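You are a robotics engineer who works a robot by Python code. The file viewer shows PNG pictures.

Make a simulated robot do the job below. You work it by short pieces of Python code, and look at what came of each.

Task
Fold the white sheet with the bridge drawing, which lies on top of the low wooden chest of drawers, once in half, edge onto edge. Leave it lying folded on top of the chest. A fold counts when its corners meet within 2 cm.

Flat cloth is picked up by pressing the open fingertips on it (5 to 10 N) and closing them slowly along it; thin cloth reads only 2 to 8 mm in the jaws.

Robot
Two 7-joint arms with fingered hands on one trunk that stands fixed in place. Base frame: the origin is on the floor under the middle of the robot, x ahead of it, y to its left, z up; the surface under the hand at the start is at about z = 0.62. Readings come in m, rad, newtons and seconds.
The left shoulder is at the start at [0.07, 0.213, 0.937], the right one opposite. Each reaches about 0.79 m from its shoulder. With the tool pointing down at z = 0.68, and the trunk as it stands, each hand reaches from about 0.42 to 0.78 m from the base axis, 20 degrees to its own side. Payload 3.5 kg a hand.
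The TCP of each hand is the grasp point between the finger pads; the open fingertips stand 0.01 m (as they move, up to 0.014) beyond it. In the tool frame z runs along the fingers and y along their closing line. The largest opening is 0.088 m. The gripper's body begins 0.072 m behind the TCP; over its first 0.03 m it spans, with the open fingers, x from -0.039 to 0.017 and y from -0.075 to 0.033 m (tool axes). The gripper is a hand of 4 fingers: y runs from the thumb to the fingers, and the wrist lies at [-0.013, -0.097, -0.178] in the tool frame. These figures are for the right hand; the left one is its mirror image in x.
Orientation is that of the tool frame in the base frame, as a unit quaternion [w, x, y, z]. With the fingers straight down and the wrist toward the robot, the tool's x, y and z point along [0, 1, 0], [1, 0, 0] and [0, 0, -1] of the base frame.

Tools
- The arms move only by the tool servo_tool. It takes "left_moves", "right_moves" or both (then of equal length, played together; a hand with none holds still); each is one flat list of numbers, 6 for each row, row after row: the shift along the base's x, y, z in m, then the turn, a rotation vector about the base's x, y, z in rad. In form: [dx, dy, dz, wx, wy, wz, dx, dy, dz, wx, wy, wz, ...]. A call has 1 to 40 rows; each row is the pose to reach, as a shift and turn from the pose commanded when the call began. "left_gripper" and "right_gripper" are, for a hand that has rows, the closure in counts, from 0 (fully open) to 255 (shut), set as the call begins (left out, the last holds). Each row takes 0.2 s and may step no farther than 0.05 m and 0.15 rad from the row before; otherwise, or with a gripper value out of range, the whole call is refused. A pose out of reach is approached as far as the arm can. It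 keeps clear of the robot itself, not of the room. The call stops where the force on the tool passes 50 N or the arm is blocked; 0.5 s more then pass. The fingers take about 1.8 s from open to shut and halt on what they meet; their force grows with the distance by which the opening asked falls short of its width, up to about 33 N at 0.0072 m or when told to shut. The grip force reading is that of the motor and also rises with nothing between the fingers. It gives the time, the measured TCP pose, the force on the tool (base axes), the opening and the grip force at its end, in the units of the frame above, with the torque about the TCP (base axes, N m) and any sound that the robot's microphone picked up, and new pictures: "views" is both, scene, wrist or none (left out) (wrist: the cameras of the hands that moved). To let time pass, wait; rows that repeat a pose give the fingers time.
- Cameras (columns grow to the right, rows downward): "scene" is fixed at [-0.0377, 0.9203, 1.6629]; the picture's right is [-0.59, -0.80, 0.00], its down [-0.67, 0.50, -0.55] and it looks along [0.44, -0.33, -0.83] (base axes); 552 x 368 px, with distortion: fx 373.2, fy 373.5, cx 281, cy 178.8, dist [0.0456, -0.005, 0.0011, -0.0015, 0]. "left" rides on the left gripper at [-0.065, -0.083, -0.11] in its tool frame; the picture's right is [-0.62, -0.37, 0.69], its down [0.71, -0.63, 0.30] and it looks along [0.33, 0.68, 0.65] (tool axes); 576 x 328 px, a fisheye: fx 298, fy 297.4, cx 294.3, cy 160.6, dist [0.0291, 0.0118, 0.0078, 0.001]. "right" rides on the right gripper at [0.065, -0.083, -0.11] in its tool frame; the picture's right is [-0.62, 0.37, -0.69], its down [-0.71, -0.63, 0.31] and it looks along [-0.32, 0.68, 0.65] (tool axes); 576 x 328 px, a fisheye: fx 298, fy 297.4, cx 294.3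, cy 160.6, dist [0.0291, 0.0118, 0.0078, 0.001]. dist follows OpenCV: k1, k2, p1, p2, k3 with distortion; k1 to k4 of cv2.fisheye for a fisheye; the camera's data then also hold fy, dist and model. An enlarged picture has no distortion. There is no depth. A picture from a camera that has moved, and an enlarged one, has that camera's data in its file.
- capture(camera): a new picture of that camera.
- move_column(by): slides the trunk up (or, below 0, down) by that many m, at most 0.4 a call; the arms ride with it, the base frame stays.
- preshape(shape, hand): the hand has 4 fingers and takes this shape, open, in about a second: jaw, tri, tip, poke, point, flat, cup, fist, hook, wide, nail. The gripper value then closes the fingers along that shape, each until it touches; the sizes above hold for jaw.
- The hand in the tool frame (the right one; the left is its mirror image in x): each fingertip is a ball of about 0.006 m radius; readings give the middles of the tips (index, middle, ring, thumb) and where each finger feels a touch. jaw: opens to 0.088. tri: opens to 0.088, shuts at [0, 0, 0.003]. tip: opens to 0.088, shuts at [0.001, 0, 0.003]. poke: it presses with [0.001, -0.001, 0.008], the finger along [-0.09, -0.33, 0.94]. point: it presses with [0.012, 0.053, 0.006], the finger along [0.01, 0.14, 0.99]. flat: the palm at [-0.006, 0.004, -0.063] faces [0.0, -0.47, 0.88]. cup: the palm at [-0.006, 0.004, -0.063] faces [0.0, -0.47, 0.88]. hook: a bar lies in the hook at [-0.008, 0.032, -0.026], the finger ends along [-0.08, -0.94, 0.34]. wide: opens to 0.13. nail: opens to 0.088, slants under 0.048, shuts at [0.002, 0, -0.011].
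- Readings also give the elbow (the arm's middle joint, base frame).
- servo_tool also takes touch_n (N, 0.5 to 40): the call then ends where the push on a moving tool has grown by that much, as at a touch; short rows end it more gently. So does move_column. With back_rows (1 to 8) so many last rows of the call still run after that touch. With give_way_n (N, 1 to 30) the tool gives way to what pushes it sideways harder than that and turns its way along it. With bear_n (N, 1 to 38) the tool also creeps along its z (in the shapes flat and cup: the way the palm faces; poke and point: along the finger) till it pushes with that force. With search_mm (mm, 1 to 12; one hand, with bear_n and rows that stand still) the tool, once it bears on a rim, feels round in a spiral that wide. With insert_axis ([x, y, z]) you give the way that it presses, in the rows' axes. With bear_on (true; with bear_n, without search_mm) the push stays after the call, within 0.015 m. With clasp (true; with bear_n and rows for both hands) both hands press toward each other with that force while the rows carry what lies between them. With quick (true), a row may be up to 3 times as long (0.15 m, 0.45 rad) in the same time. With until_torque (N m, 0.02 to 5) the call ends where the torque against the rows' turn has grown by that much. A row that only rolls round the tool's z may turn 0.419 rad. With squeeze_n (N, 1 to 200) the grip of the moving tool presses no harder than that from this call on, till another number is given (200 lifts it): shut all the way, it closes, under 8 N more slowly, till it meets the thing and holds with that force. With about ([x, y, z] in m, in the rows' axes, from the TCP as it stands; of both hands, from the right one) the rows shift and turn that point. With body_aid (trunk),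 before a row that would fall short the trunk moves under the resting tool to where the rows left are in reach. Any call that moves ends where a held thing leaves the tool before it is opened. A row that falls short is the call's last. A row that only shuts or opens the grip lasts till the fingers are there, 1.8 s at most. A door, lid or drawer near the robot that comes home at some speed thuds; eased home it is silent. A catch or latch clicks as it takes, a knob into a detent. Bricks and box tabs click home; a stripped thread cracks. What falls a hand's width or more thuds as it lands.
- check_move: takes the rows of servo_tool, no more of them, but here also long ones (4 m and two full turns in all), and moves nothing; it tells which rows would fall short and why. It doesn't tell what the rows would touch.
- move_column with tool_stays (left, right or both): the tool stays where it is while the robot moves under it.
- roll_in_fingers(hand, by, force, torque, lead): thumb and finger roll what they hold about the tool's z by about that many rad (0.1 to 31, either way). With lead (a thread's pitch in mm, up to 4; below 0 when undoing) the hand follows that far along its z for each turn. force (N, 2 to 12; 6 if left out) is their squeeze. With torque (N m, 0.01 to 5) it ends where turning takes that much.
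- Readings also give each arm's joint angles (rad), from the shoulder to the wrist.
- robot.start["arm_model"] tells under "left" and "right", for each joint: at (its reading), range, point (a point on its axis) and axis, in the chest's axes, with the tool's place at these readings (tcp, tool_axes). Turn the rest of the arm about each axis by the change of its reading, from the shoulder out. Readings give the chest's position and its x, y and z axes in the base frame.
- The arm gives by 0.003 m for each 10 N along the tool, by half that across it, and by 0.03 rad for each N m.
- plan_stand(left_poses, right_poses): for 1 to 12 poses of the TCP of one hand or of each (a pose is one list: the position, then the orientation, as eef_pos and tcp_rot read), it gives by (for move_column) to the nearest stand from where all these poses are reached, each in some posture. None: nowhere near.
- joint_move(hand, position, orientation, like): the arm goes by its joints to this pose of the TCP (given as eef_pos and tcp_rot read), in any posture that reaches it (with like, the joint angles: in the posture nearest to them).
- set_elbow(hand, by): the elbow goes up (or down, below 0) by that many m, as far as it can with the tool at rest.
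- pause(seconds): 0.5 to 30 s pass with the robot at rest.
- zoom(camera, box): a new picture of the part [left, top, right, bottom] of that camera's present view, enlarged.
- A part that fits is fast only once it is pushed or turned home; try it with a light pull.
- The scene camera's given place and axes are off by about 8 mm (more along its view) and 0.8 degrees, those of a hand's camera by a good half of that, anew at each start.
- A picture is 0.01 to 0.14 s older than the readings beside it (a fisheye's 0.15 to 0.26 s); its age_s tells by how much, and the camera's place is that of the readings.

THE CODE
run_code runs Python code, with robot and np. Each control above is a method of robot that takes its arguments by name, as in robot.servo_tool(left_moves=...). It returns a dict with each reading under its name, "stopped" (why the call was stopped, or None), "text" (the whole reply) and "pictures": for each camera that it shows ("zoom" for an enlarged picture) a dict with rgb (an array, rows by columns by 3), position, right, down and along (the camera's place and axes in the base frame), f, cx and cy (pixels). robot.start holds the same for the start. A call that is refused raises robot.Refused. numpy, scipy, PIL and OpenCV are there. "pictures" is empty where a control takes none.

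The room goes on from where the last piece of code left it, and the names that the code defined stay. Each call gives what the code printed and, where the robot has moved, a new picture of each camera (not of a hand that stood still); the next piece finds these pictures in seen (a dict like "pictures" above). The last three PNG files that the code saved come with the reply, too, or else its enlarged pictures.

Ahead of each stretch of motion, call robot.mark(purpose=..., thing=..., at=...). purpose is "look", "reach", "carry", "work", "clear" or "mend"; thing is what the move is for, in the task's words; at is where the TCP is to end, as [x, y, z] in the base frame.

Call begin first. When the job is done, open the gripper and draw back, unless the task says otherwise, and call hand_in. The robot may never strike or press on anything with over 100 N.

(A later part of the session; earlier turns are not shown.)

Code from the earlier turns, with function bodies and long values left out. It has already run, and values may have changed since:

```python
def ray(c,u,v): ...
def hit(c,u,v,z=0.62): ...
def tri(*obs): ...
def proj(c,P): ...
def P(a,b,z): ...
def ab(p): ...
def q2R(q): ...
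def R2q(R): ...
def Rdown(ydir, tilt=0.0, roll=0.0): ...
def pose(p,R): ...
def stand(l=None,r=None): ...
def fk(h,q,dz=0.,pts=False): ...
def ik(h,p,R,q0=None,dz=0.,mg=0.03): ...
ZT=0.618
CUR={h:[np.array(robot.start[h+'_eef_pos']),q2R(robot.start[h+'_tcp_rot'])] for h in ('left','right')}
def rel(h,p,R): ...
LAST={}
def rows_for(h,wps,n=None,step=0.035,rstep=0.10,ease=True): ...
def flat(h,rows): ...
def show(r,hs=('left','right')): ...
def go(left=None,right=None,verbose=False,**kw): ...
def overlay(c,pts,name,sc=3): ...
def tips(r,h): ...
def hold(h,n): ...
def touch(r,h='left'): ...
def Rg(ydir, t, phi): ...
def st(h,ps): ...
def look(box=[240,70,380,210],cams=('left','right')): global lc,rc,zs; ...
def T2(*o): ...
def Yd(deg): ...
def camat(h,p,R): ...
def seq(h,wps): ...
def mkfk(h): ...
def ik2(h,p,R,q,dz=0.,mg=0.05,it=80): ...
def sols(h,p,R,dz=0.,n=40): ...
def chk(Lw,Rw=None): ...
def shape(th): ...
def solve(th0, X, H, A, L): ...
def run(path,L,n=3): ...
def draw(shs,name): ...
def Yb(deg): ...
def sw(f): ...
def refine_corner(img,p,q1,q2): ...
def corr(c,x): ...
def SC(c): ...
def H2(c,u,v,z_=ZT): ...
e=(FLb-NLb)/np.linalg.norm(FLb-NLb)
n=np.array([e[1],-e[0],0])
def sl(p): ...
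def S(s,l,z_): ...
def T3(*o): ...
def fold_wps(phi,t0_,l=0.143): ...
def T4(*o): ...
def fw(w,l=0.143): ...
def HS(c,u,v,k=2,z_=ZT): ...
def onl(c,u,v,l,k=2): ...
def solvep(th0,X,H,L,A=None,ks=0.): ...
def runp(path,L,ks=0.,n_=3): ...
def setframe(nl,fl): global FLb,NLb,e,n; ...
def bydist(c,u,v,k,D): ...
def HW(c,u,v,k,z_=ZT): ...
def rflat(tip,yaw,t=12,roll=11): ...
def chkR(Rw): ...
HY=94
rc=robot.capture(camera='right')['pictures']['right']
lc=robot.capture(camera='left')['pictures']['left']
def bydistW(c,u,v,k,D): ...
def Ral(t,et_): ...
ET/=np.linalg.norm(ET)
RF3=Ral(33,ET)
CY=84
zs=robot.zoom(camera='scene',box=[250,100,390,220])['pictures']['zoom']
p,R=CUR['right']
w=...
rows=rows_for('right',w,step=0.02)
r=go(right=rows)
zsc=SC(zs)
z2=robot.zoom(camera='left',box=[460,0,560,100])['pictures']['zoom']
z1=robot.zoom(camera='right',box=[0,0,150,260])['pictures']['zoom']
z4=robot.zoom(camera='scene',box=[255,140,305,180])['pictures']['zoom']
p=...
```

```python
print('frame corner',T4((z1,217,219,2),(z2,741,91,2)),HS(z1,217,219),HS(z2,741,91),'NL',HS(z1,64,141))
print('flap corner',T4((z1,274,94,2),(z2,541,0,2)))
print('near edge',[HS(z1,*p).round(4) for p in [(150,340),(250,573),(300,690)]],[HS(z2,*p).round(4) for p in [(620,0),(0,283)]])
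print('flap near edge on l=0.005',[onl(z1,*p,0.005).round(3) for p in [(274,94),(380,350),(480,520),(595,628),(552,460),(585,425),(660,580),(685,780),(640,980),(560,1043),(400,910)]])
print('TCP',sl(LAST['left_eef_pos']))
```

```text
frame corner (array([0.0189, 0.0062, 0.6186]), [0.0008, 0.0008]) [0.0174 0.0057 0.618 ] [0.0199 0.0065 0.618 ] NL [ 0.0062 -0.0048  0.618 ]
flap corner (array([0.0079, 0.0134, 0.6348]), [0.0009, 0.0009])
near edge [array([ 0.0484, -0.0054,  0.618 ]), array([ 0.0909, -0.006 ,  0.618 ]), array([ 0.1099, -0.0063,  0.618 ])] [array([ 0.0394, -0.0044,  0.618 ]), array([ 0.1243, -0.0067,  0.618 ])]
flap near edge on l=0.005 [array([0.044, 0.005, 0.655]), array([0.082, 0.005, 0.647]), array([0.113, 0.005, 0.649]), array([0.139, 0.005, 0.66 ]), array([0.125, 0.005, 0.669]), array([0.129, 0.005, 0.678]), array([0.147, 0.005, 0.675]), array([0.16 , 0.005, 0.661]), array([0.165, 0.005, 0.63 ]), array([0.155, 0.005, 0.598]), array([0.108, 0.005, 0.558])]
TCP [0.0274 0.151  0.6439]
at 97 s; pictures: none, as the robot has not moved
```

```python
robot.mark(purpose='work',thing='fold of the white sheet with the bridge drawing: press it flat',at=[float(x) for x in rflat(S(0.177,0.17,0.626),CY,19)[0]])
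ll=rows_for('left',[(S(0.032,0.143,ZT+0.025),RF3)],n=3);ll=ll+[ll[-1]]*6
rr=rows_for('right',[rflat(S(0.172,0.17,0.697),CY,19)],n=3,ease=False)+[rflat(S(0.172+0.0005*i,0.17,z_),CY,19) for i,z_ in enumerate((0.69,0.683,0.676,0.669,0.662,0.657))]
r=go(left=ll,right=rr);print([sl(t).round(3) for t in tips(r,'right')])
look(box=[250,100,390,220])
```

```text
t 99.3 stopped: None
left ab [0.0603 0.1768 0.6425] F [1.2, -1.0, -0.3] w 0.0 g 7.7 q [1.094, 1.082, 1.368, 0.663, -0.454, -1.538, -1.894]
right ab [0.169  0.0426 0.6125] F [0.0, -0.6, 0.2] w 0.0804 g 0.1 q [1.354, -0.183, 1.23, 1.285, 0.274, 0.611, -1.063]
[array([0.164, 0.152, 0.66 ]), array([0.178, 0.17 , 0.656]), array([0.195, 0.17 , 0.653]), array([0.163, 0.108, 0.672])]
at 100 s; pictures: scene, right, left, a.png, b.png, c.png
```

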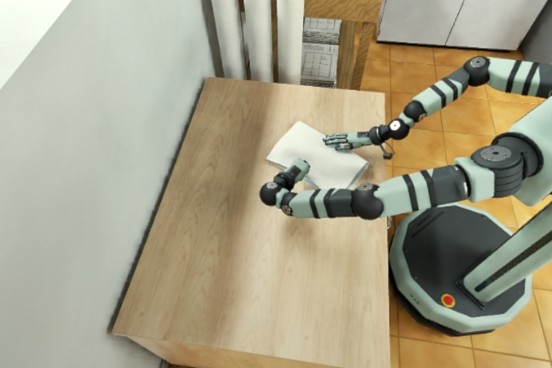

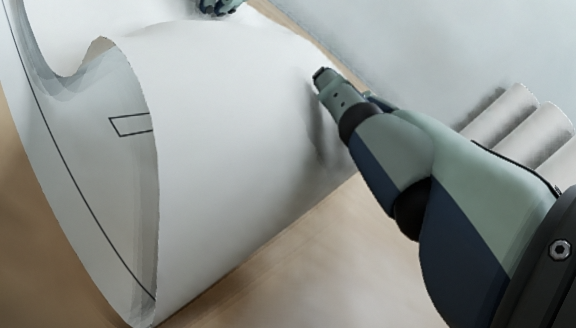

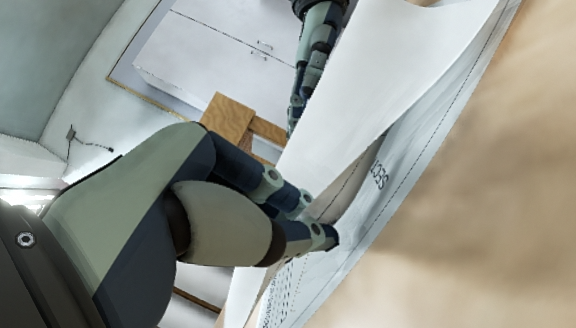

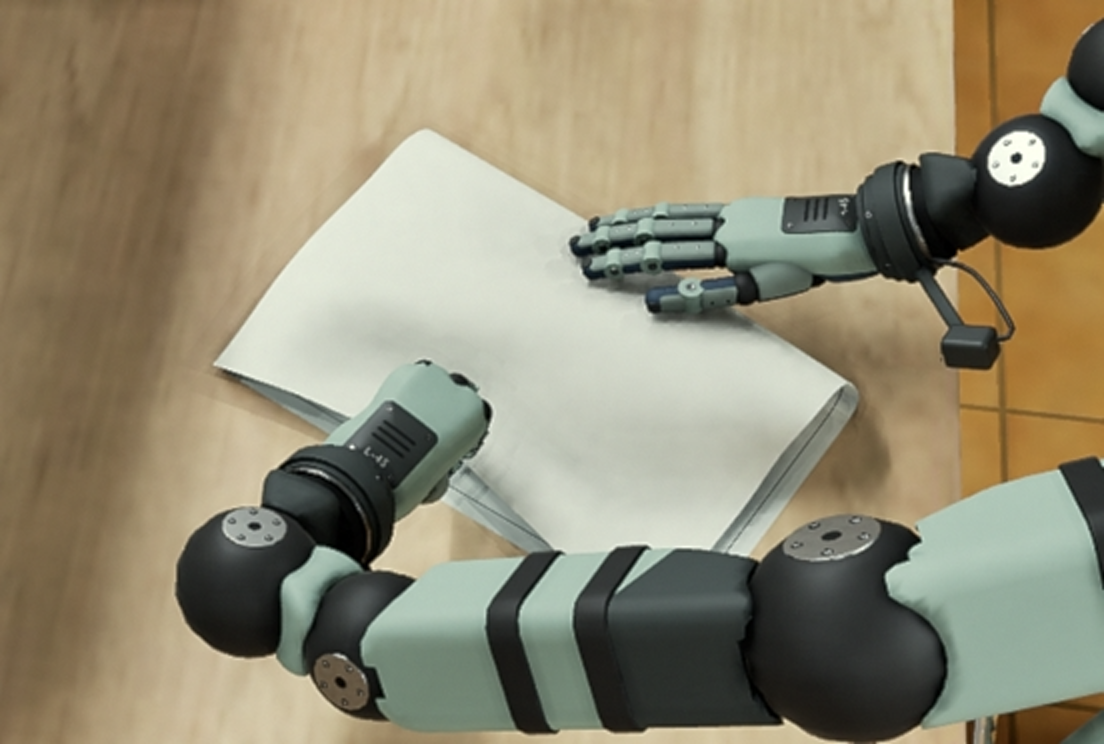

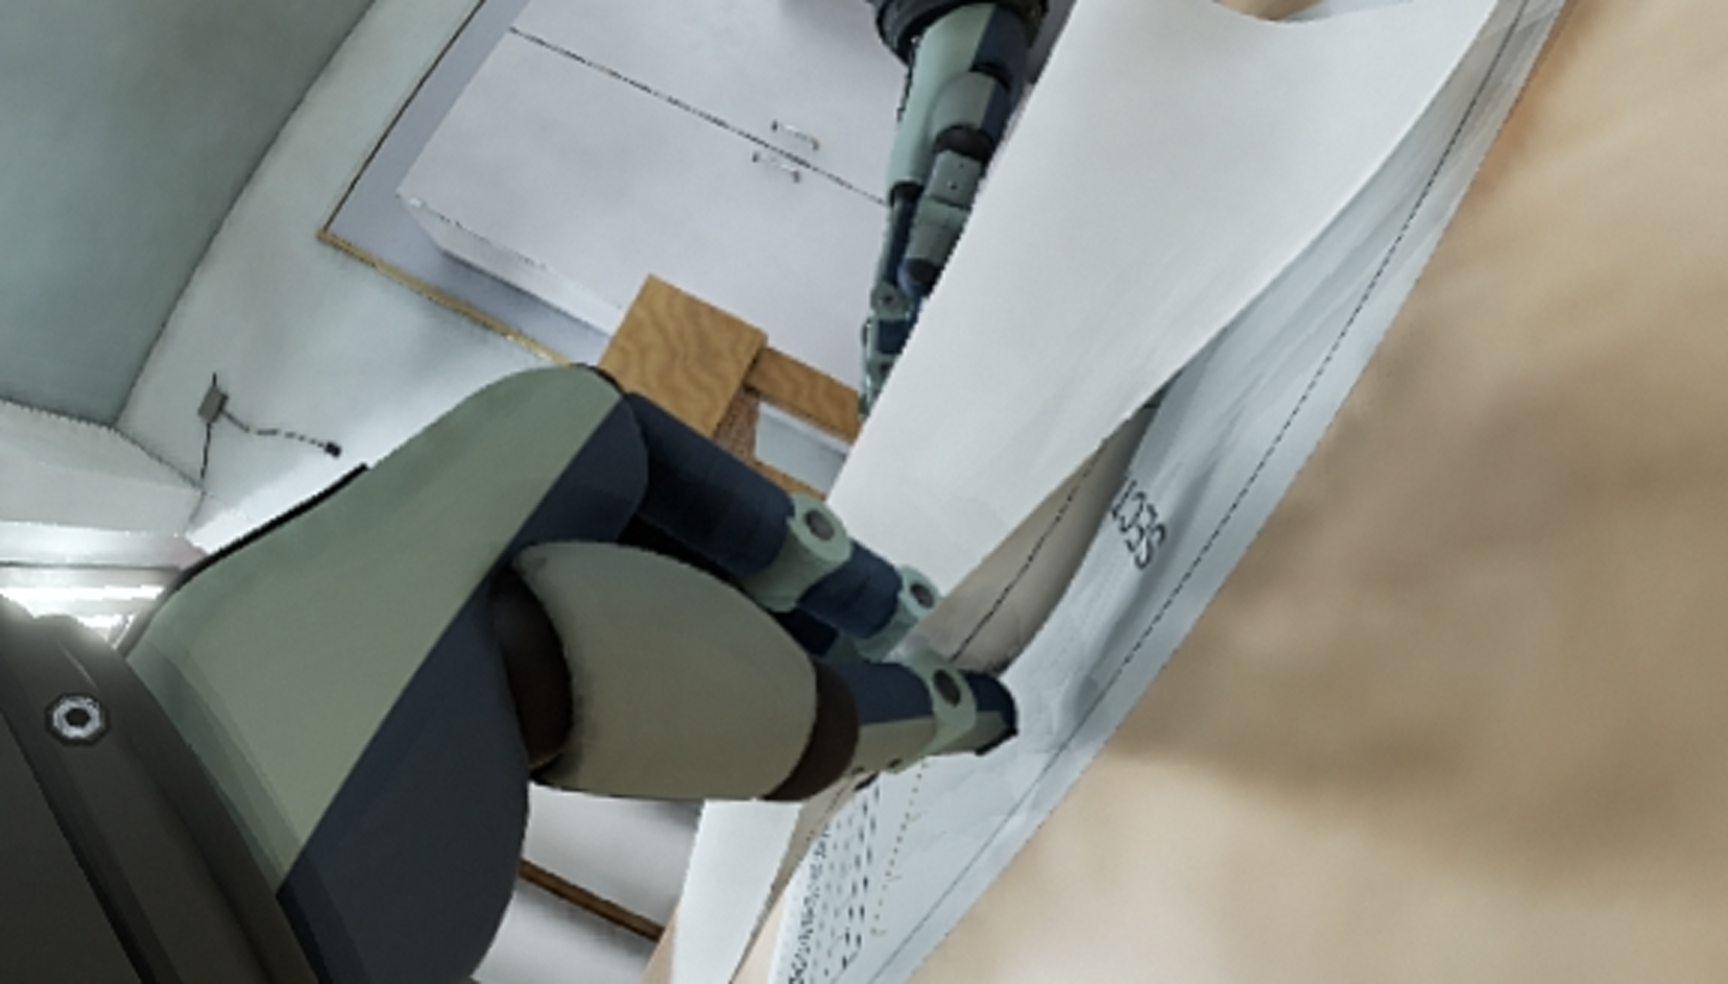

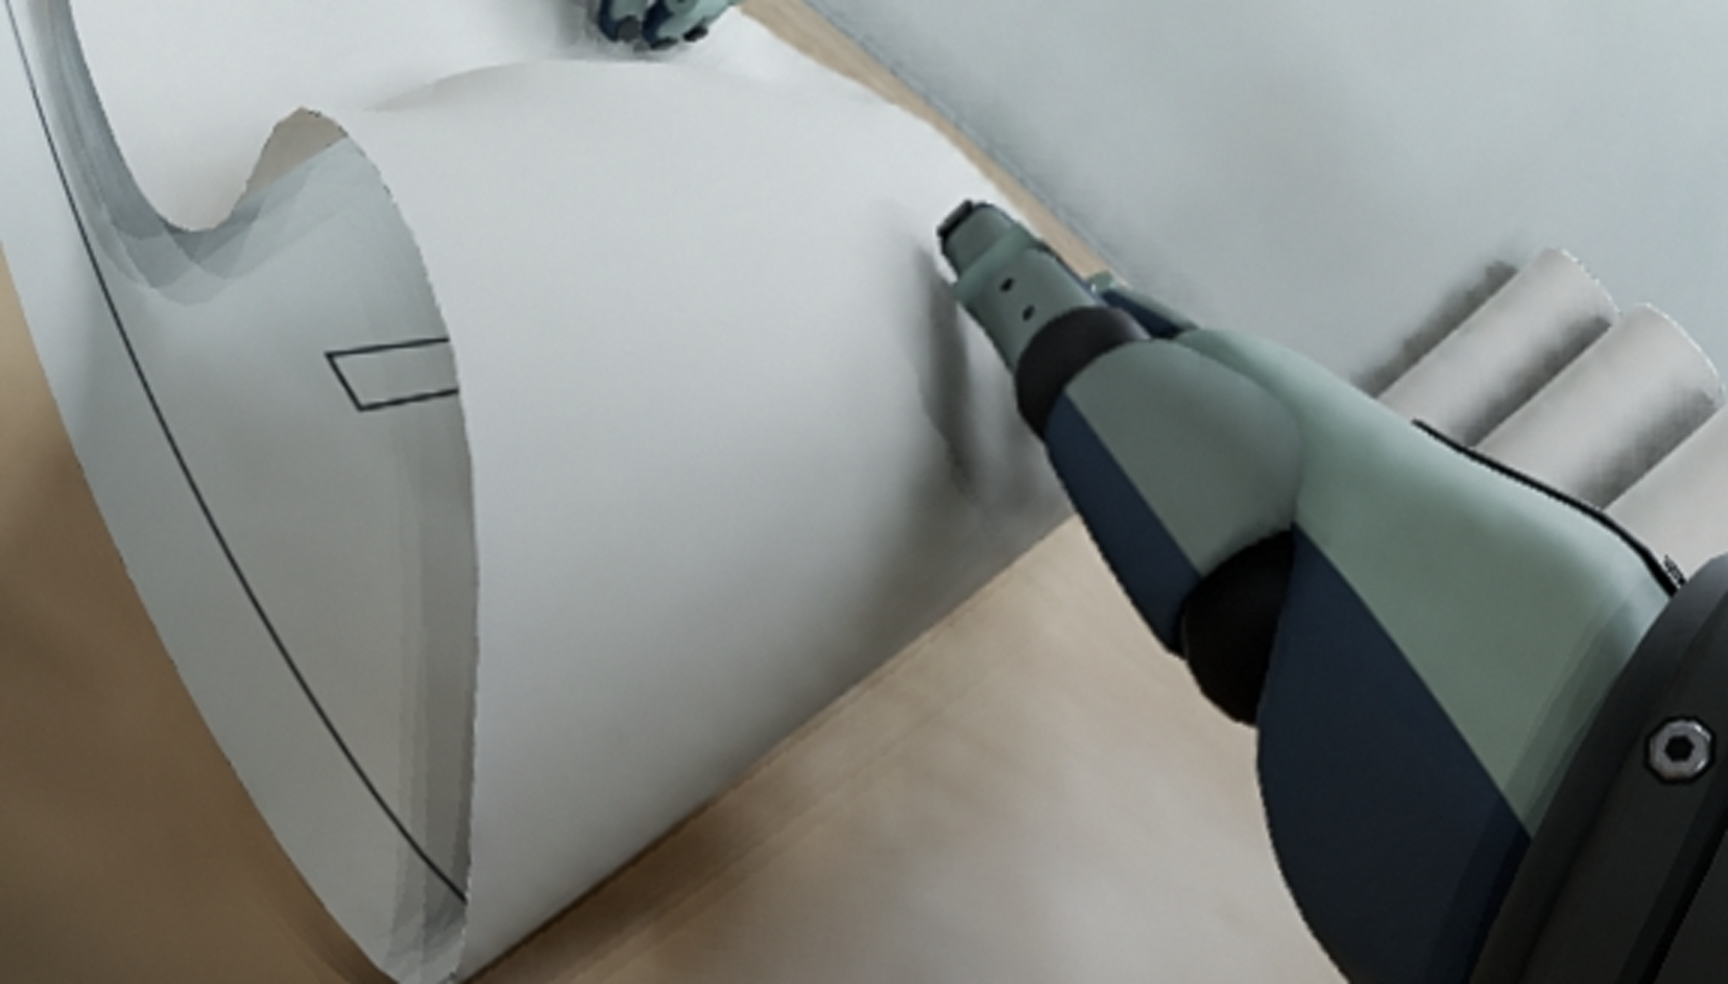

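```python
zsc=SC(zs)
print('bottom short edge, left cam',[HS(lc,*p,3).round(4) for p in [(1568,0),(1390,330),(1170,680),(912,980)]])
z2=robot.zoom(camera='left',box=[460,0,560,100])['pictures']['zoom'];overlay(z2,[],'b.png',2)
z1=robot.zoom(camera='right',box=[0,0,120,120])['pictures']['zoom'];overlay(z1,[],'c.png',2)
z4=robot.zoom(camera='scene',box=[255,140,305,180])['pictures']['zoom'];overlay(z4,[],'a.png',2)
print('far corner',[HS(zsc,213,365,2,z_).round(3) for z_ in (0.62,0.63)],'edge',HS(zsc,325,432),HS(zsc,520,551),'near',HS(zsc,752,555))
print('nose',[HS(zsc,*p,2,0.64).round(3) for p in [(427,128),(580,215),(858,392)]])
for p in [(1075,0),(930,295),(830,495)]:
    o,d=ray(lc,p[0]/3,p[1]/3);print(p,[sl(o+d*((s_-sl(o)[0])/(d@n))).round(3) for s_ in (0.10,0.13)])
```

```text
bottom short edge, left cam [array([0.0183, 0.0084, 0.618 ]), array([0.0136, 0.0601, 0.618 ]), array([0.0054, 0.1138, 0.618 ]), array([0.0013, 0.1863, 0.618 ])]
far corner [array([-0.004,  0.284,  0.62 ]), array([-0.01 ,  0.278,  0.63 ])] edge [0.0032 0.2072 0.618 ] [0.0129 0.0784 0.618 ] near [ 0.0917 -0.0159  0.618 ]
nose [array([0.197, 0.296, 0.64 ]), array([0.203, 0.186, 0.64 ]), array([ 0.202, -0.004,  0.64 ])]
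(1075, 0) [array([0.1  , 0.033, 0.67 ]), array([0.13 , 0.028, 0.669])]
(930, 295) [array([0.1  , 0.104, 0.666]), array([0.13 , 0.11 , 0.665])]
(830, 495) [array([0.1  , 0.158, 0.664]), array([0.13 , 0.172, 0.662])]
at 100 s; pictures: b.png, c.png, a.png
```

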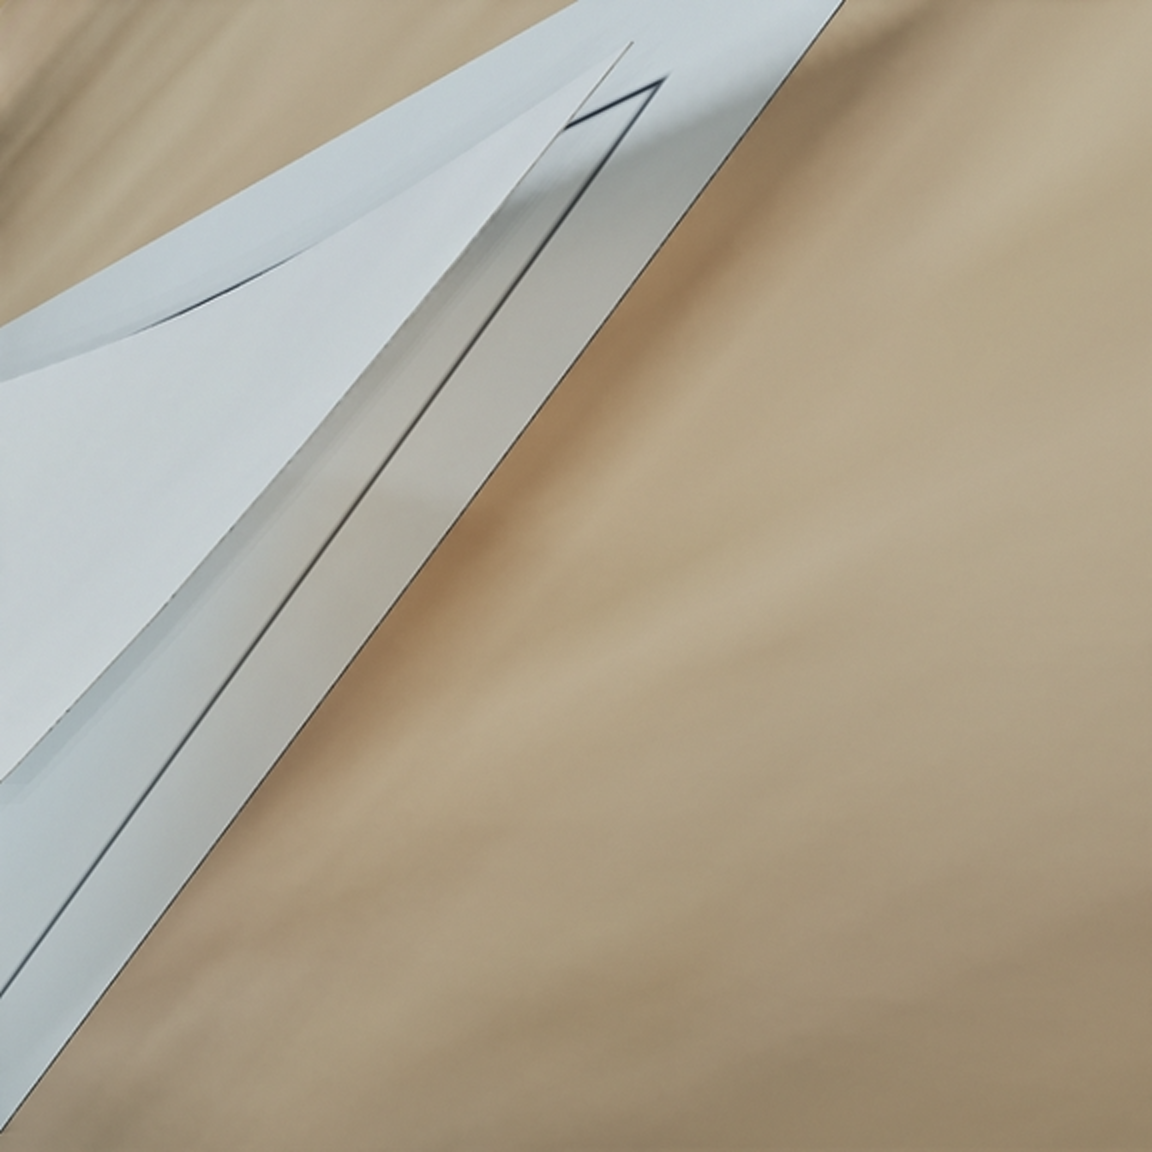

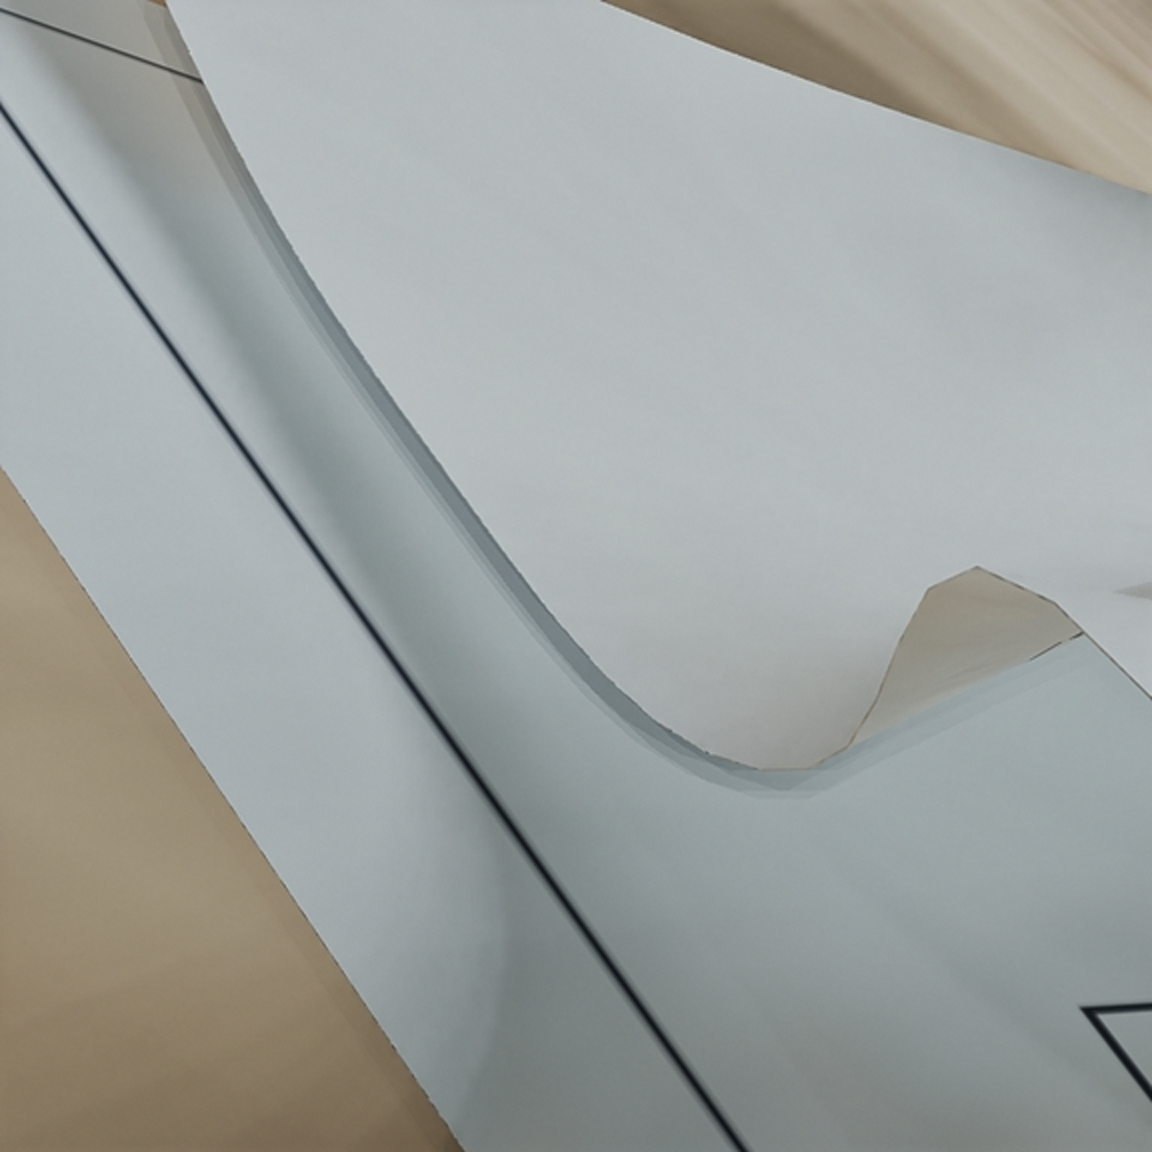

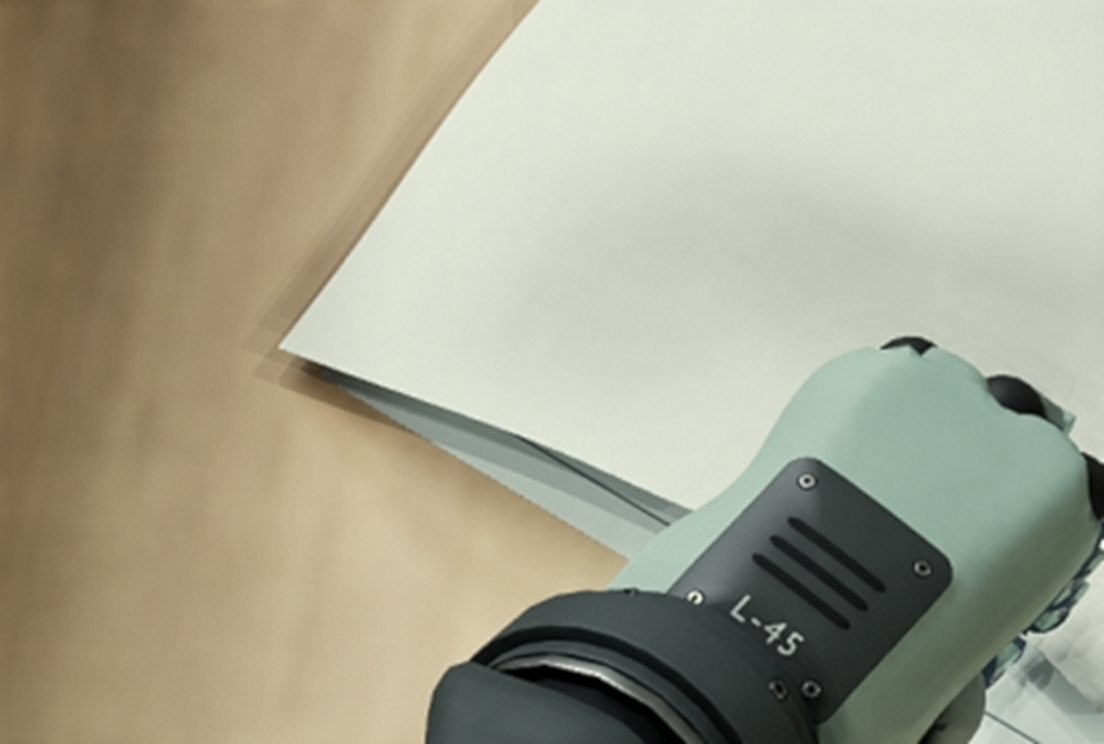

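```python
rr=[rflat(S(0.177+0.0012*i,0.17,z_),CY,19) for i,z_ in enumerate((0.651,0.645,0.64,0.636,0.633,0.630,0.627,0.624,0.621))]
ll=rows_for('left',[(S(0.031,0.138,ZT+0.025),RF3)],n=4);ll=ll+[ll[-1]]*5
r=go(left=ll,right=rr,touch_n=5);print([sl(t).round(3) for t in tips(r,'right')]);touch(r,'right')
r=go(right=hold('right',4),bear_n=12);print([sl(t).round(3) for t in tips(r,'right')]);touch(r,'right')
look(box=[250,100,390,220])
```

```text
t 102.3 stopped: stopped in row 9 (right hand): the force on the tool changed by as much as was asked; the commanded pose now lies on the row's line, as far along as the tool got
left ab [0.057  0.1751 0.6438] F [0.1, -0.8, 0.1] w 0.0 g 7.7 q [1.101, 1.103, 1.354, 0.696, -0.469, -1.524, -1.885]
right ab [0.1772 0.0372 0.5824] F [1.4, 1.1, 3.0] w 0.0804 g 0.0 q [1.314, -0.175, 1.133, 1.253, 0.148, 0.593, -1.098]
[array([0.174, 0.151, 0.631]), array([0.187, 0.169, 0.625]), array([0.206, 0.17 , 0.625]), array([0.173, 0.107, 0.642])]
['right_fingertips: [[0.0107, 0.0808, -0.0207], [-0.0095, 0.0888, -0.016], [-0.0268, 0.082, -0.0211], [0.0339, 0.0471, -0.0403]]']
t 103.6 stopped: None
right ab [0.1773 0.0371 0.5806] F [0.8, -0.4, 11.0] w 0.0804 g 0.1 q [1.307, -0.183, 1.124, 1.246, 0.136, 0.607, -1.096]
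[array([0.175, 0.151, 0.629]), array([0.187, 0.17 , 0.625]), array([0.206, 0.17 , 0.626]), array([0.173, 0.107, 0.64 ])]
['right_fingertips: [[0.0107, 0.0808, -0.0207], [-0.0092, 0.0906, -0.0165], [-0.0262, 0.0838, -0.0229], [0.0339, 0.0471, -0.0403]]']
at 104 s; pictures: scene, right, left, a.png, b.png, c.png
```

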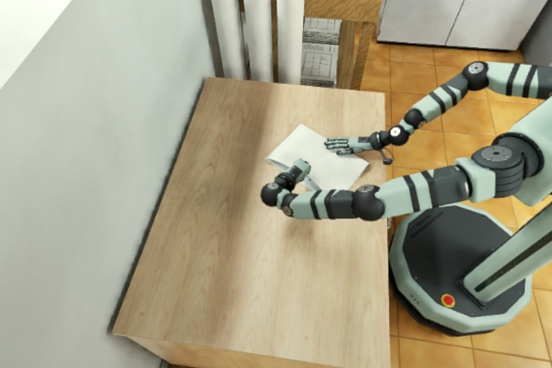

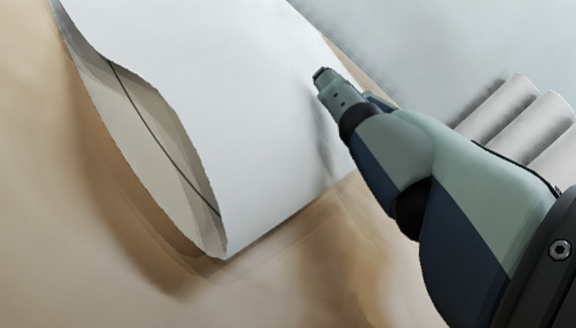

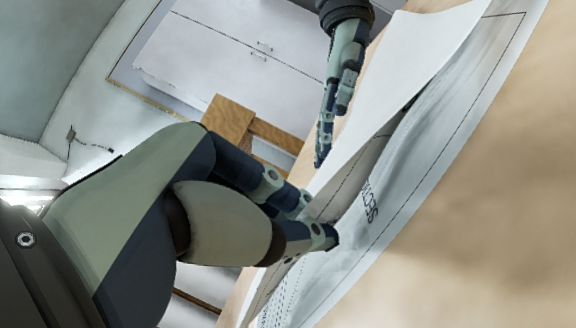

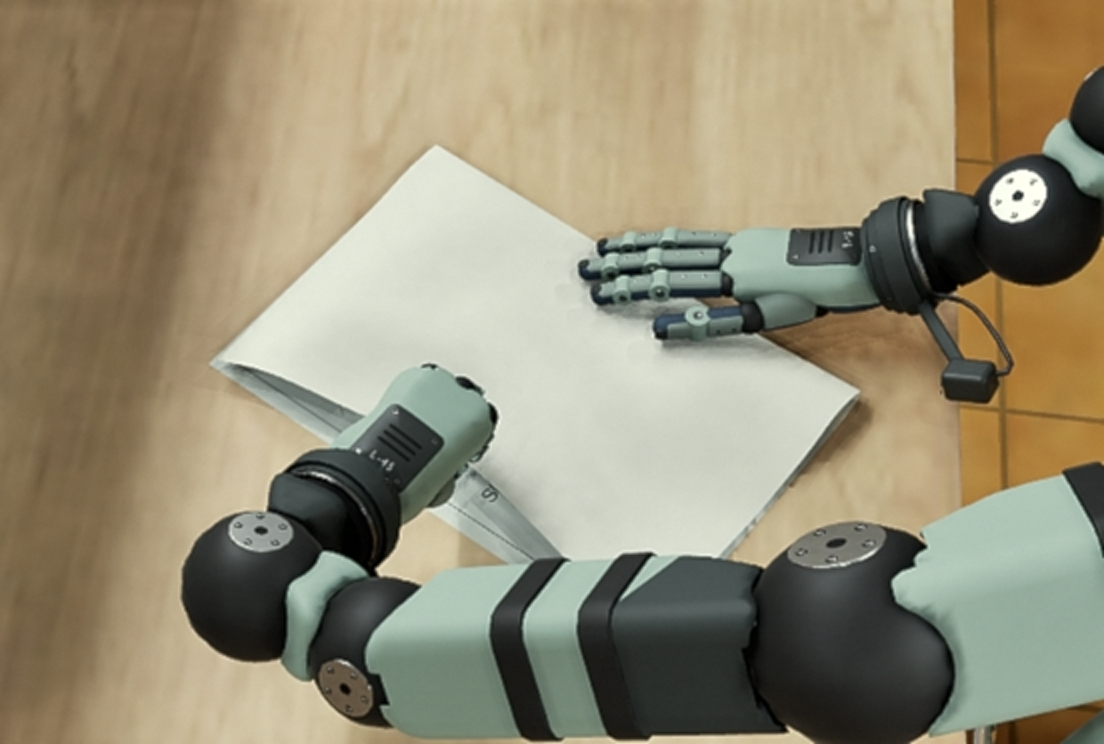

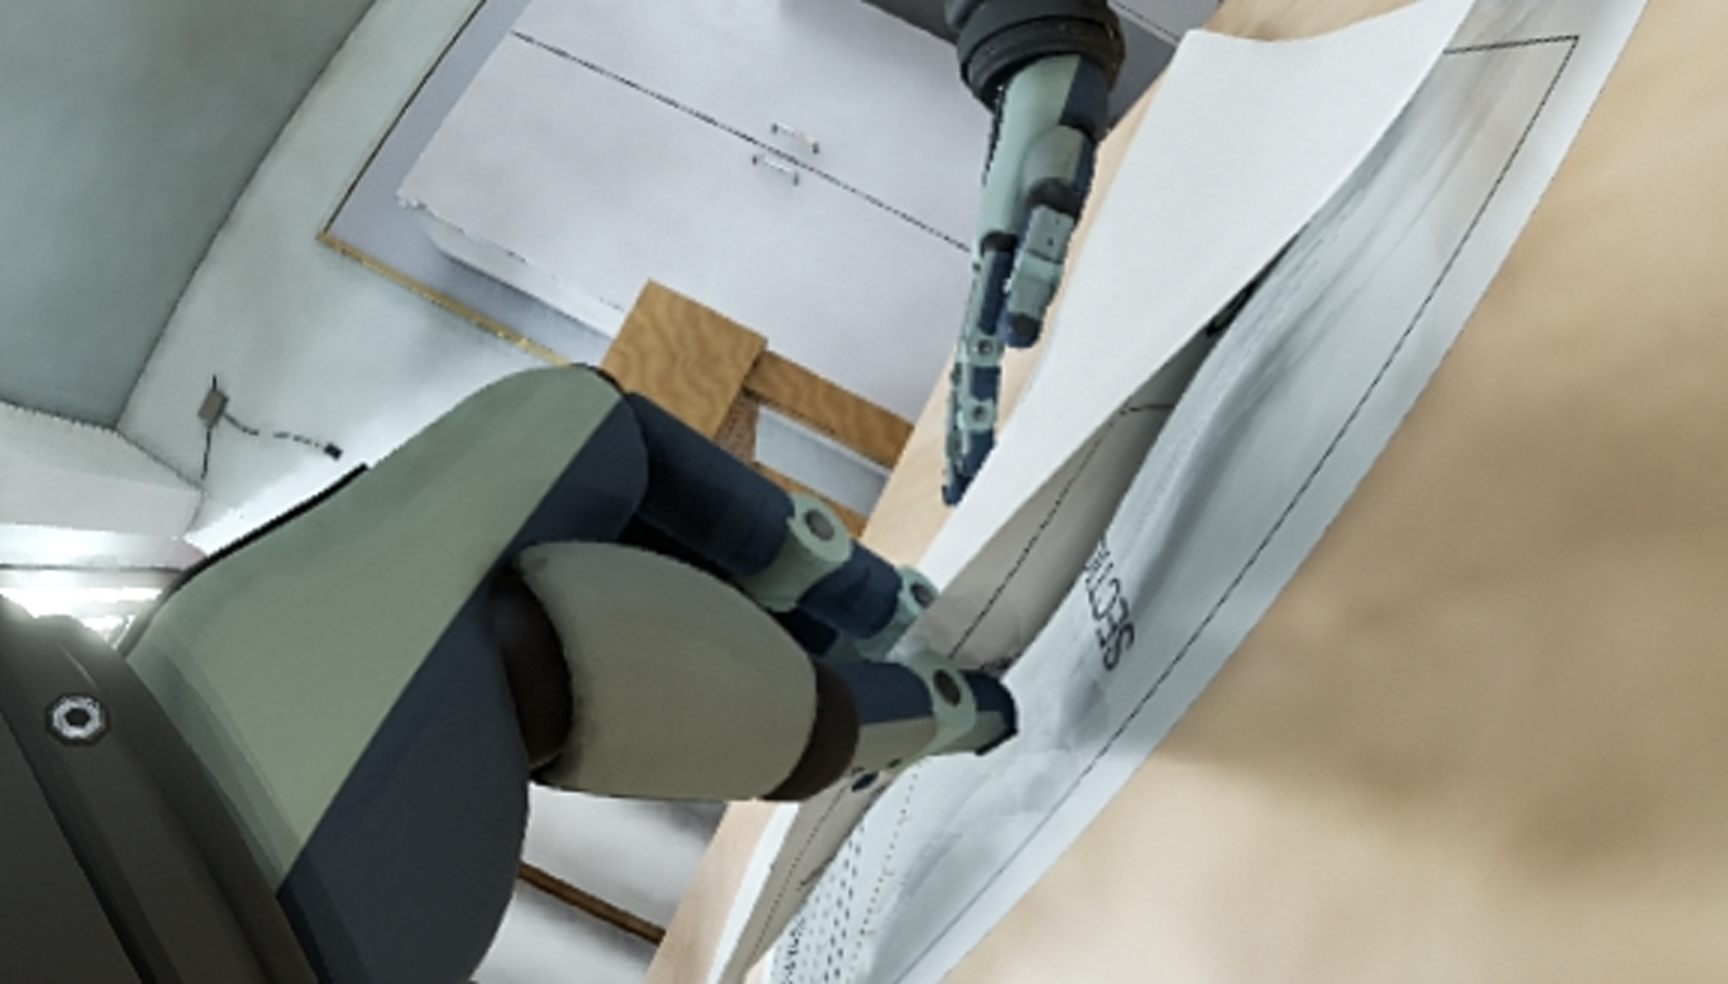

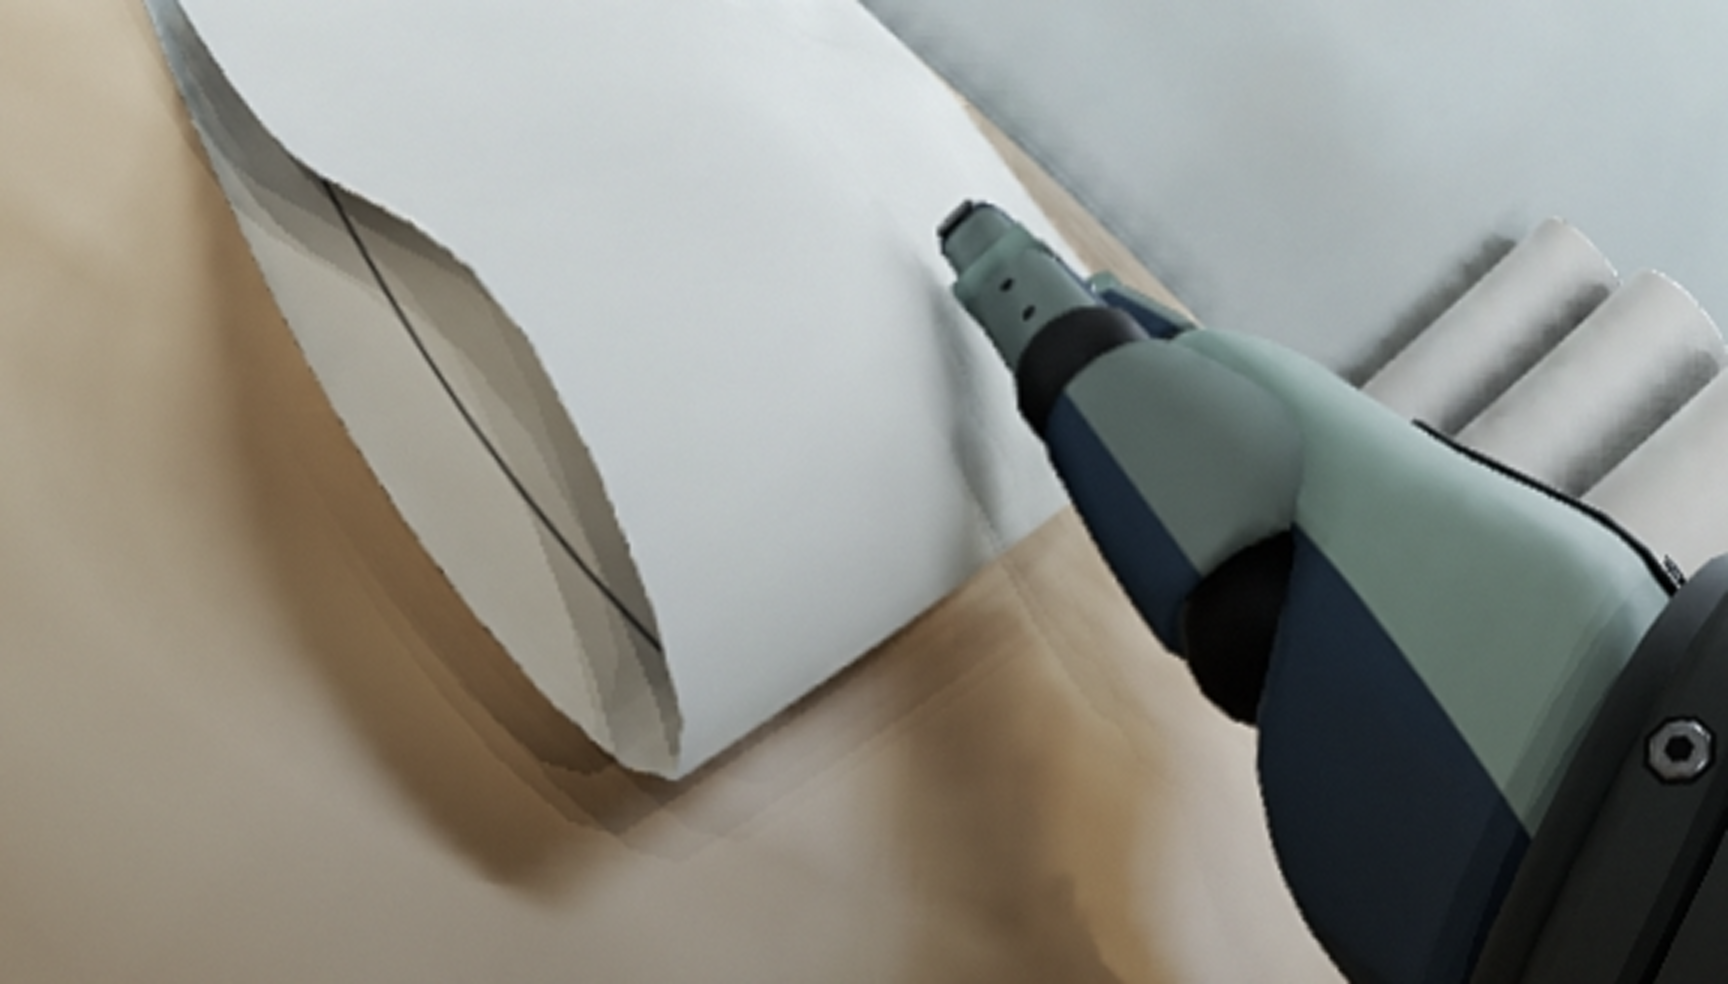

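```python
zsc=SC(zs)
print('bottom short edge, left cam',[HS(lc,*p,3).round(4) for p in [(1647,0),(1470,330),(1200,680),(945,980)]],'frame corner',HS(lc,1577,37,3))
print('FL',HS(zsc,208,363),'far corner',HS(zsc,215,359,2,0.622))
print('crease',[HS(zsc,*p,2,z_).round(3) for p,z_ in [((436,145),0.635),((595,240),0.621),((861,392),0.64)]])
print('near fold end',T4((zsc,861,392,2),(rc,680,778,3)))
z2=robot.zoom(camera='left',box=[456,0,576,80])['pictures']['zoom'];overlay(z2,[],'b.png',2)
```

```text
bottom short edge, left cam [array([0.004 , 0.0027, 0.618 ]), array([0.0004, 0.0498, 0.618 ]), array([0.0022, 0.1054, 0.618 ]), array([-0.0035,  0.1729,  0.618 ])] frame corner [0.0146 0.0079 0.618 ]
FL [-0.0042  0.2877  0.618 ] far corner [-0.0016  0.2845  0.622 ]
crease [array([0.194, 0.286, 0.635]), array([0.208, 0.177, 0.621]), array([ 0.203, -0.005,  0.64 ])]
near fold end (array([ 0.2127, -0.0014,  0.629 ]), [0.0015, 0.0015])
at 104 s; pictures: b.png
```

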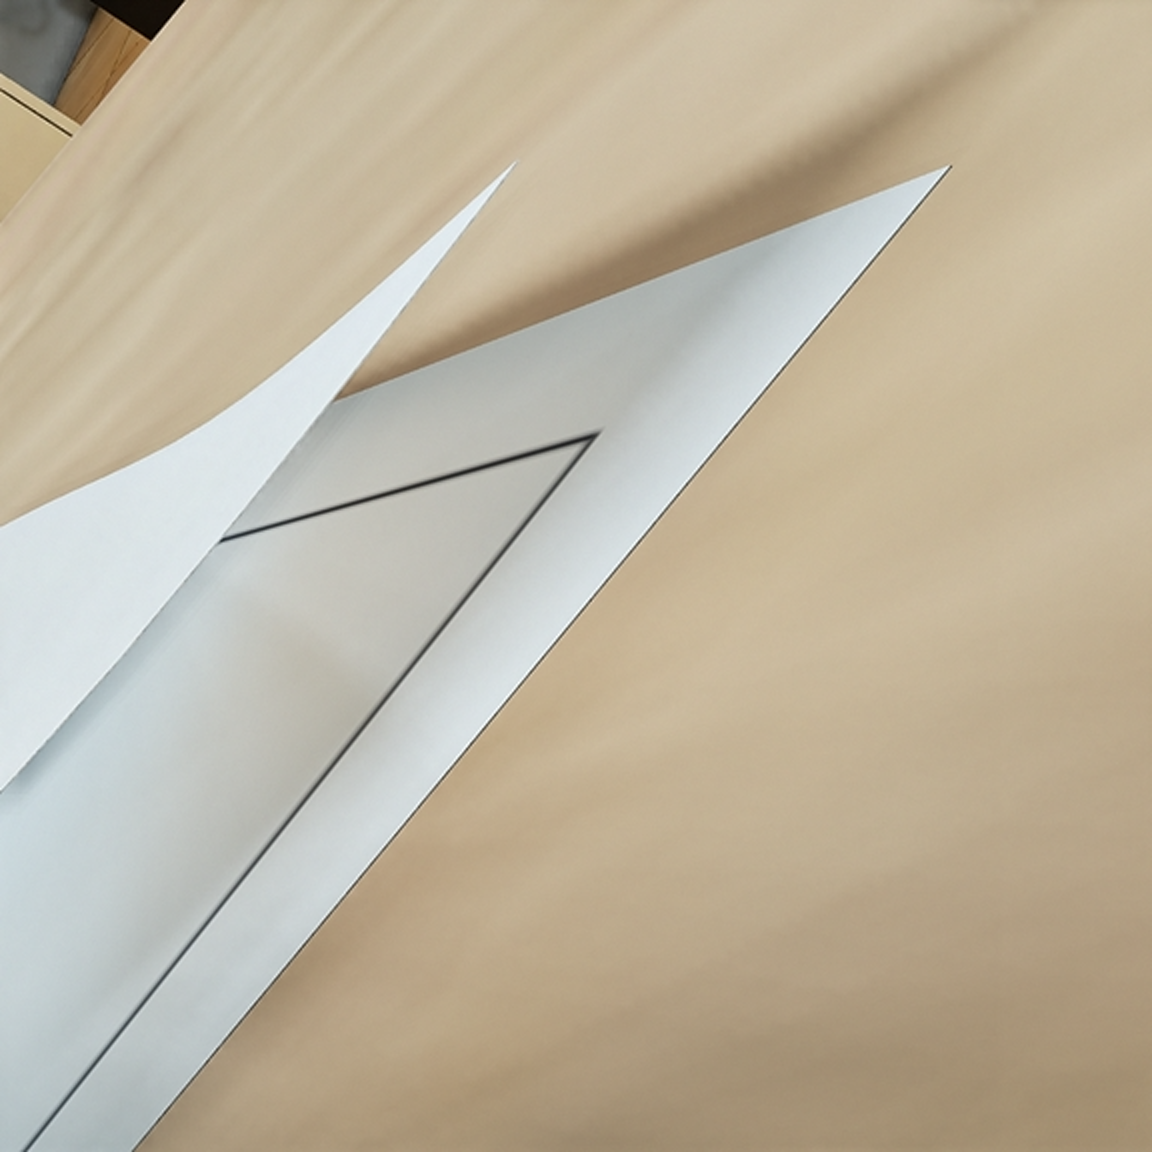

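```python
def LP(s_,l,h,t): return (S(s_,l,ZT+h),Ral(t,ET))
wl=[LP(0.012,0.134,0.028,25),LP(-0.012,0.13,0.036,16),LP(-0.03,0.125,0.06,10)]
robot.mark(purpose='clear',thing='edge of the white sheet with the bridge drawing',at=[float(x) for x in wl[-1][0]])
rows=hold('left',2)+rows_for('left',wl,step=0.01,rstep=0.06)
c=robot.check_move(left_moves=flat('left',rows))['text'];print(len(rows),c[:200])
if c.startswith('every'):
    r=go(left=rows,left_gripper=195);touch(r);print(sl(r['left_eef_pos']))
    look(box=[250,100,390,220])
```

```text
12 every row is in reach
left fingertips at the last pose, as now bent (base frame): [[0.457, 0.487, 0.675], [0.472, 0.489, 0.677], [0.483, 0.495, 0.683], [0.459, 0.497, 0.673]]
t 107.8 stopped: None
left ab [-0.0008  0.1949  0.6788] F [0.4, 0.5, -0.7] w 0.0219 g 0.1 q [1.81, 1.094, 0.194, 0.801, -1.038, -1.258, -1.473]
['left_fingertips: [[-0.0043, 0.0168, 0.0027], [0.0095, 0.0162, 0.0018], [0.0233, 0.0167, 0.0001], [0.0, -0.0165, 0.0027]]']
[-0.0276  0.124   0.6788]
at 108 s; pictures: scene, left, a.png, b.png, c.png
```

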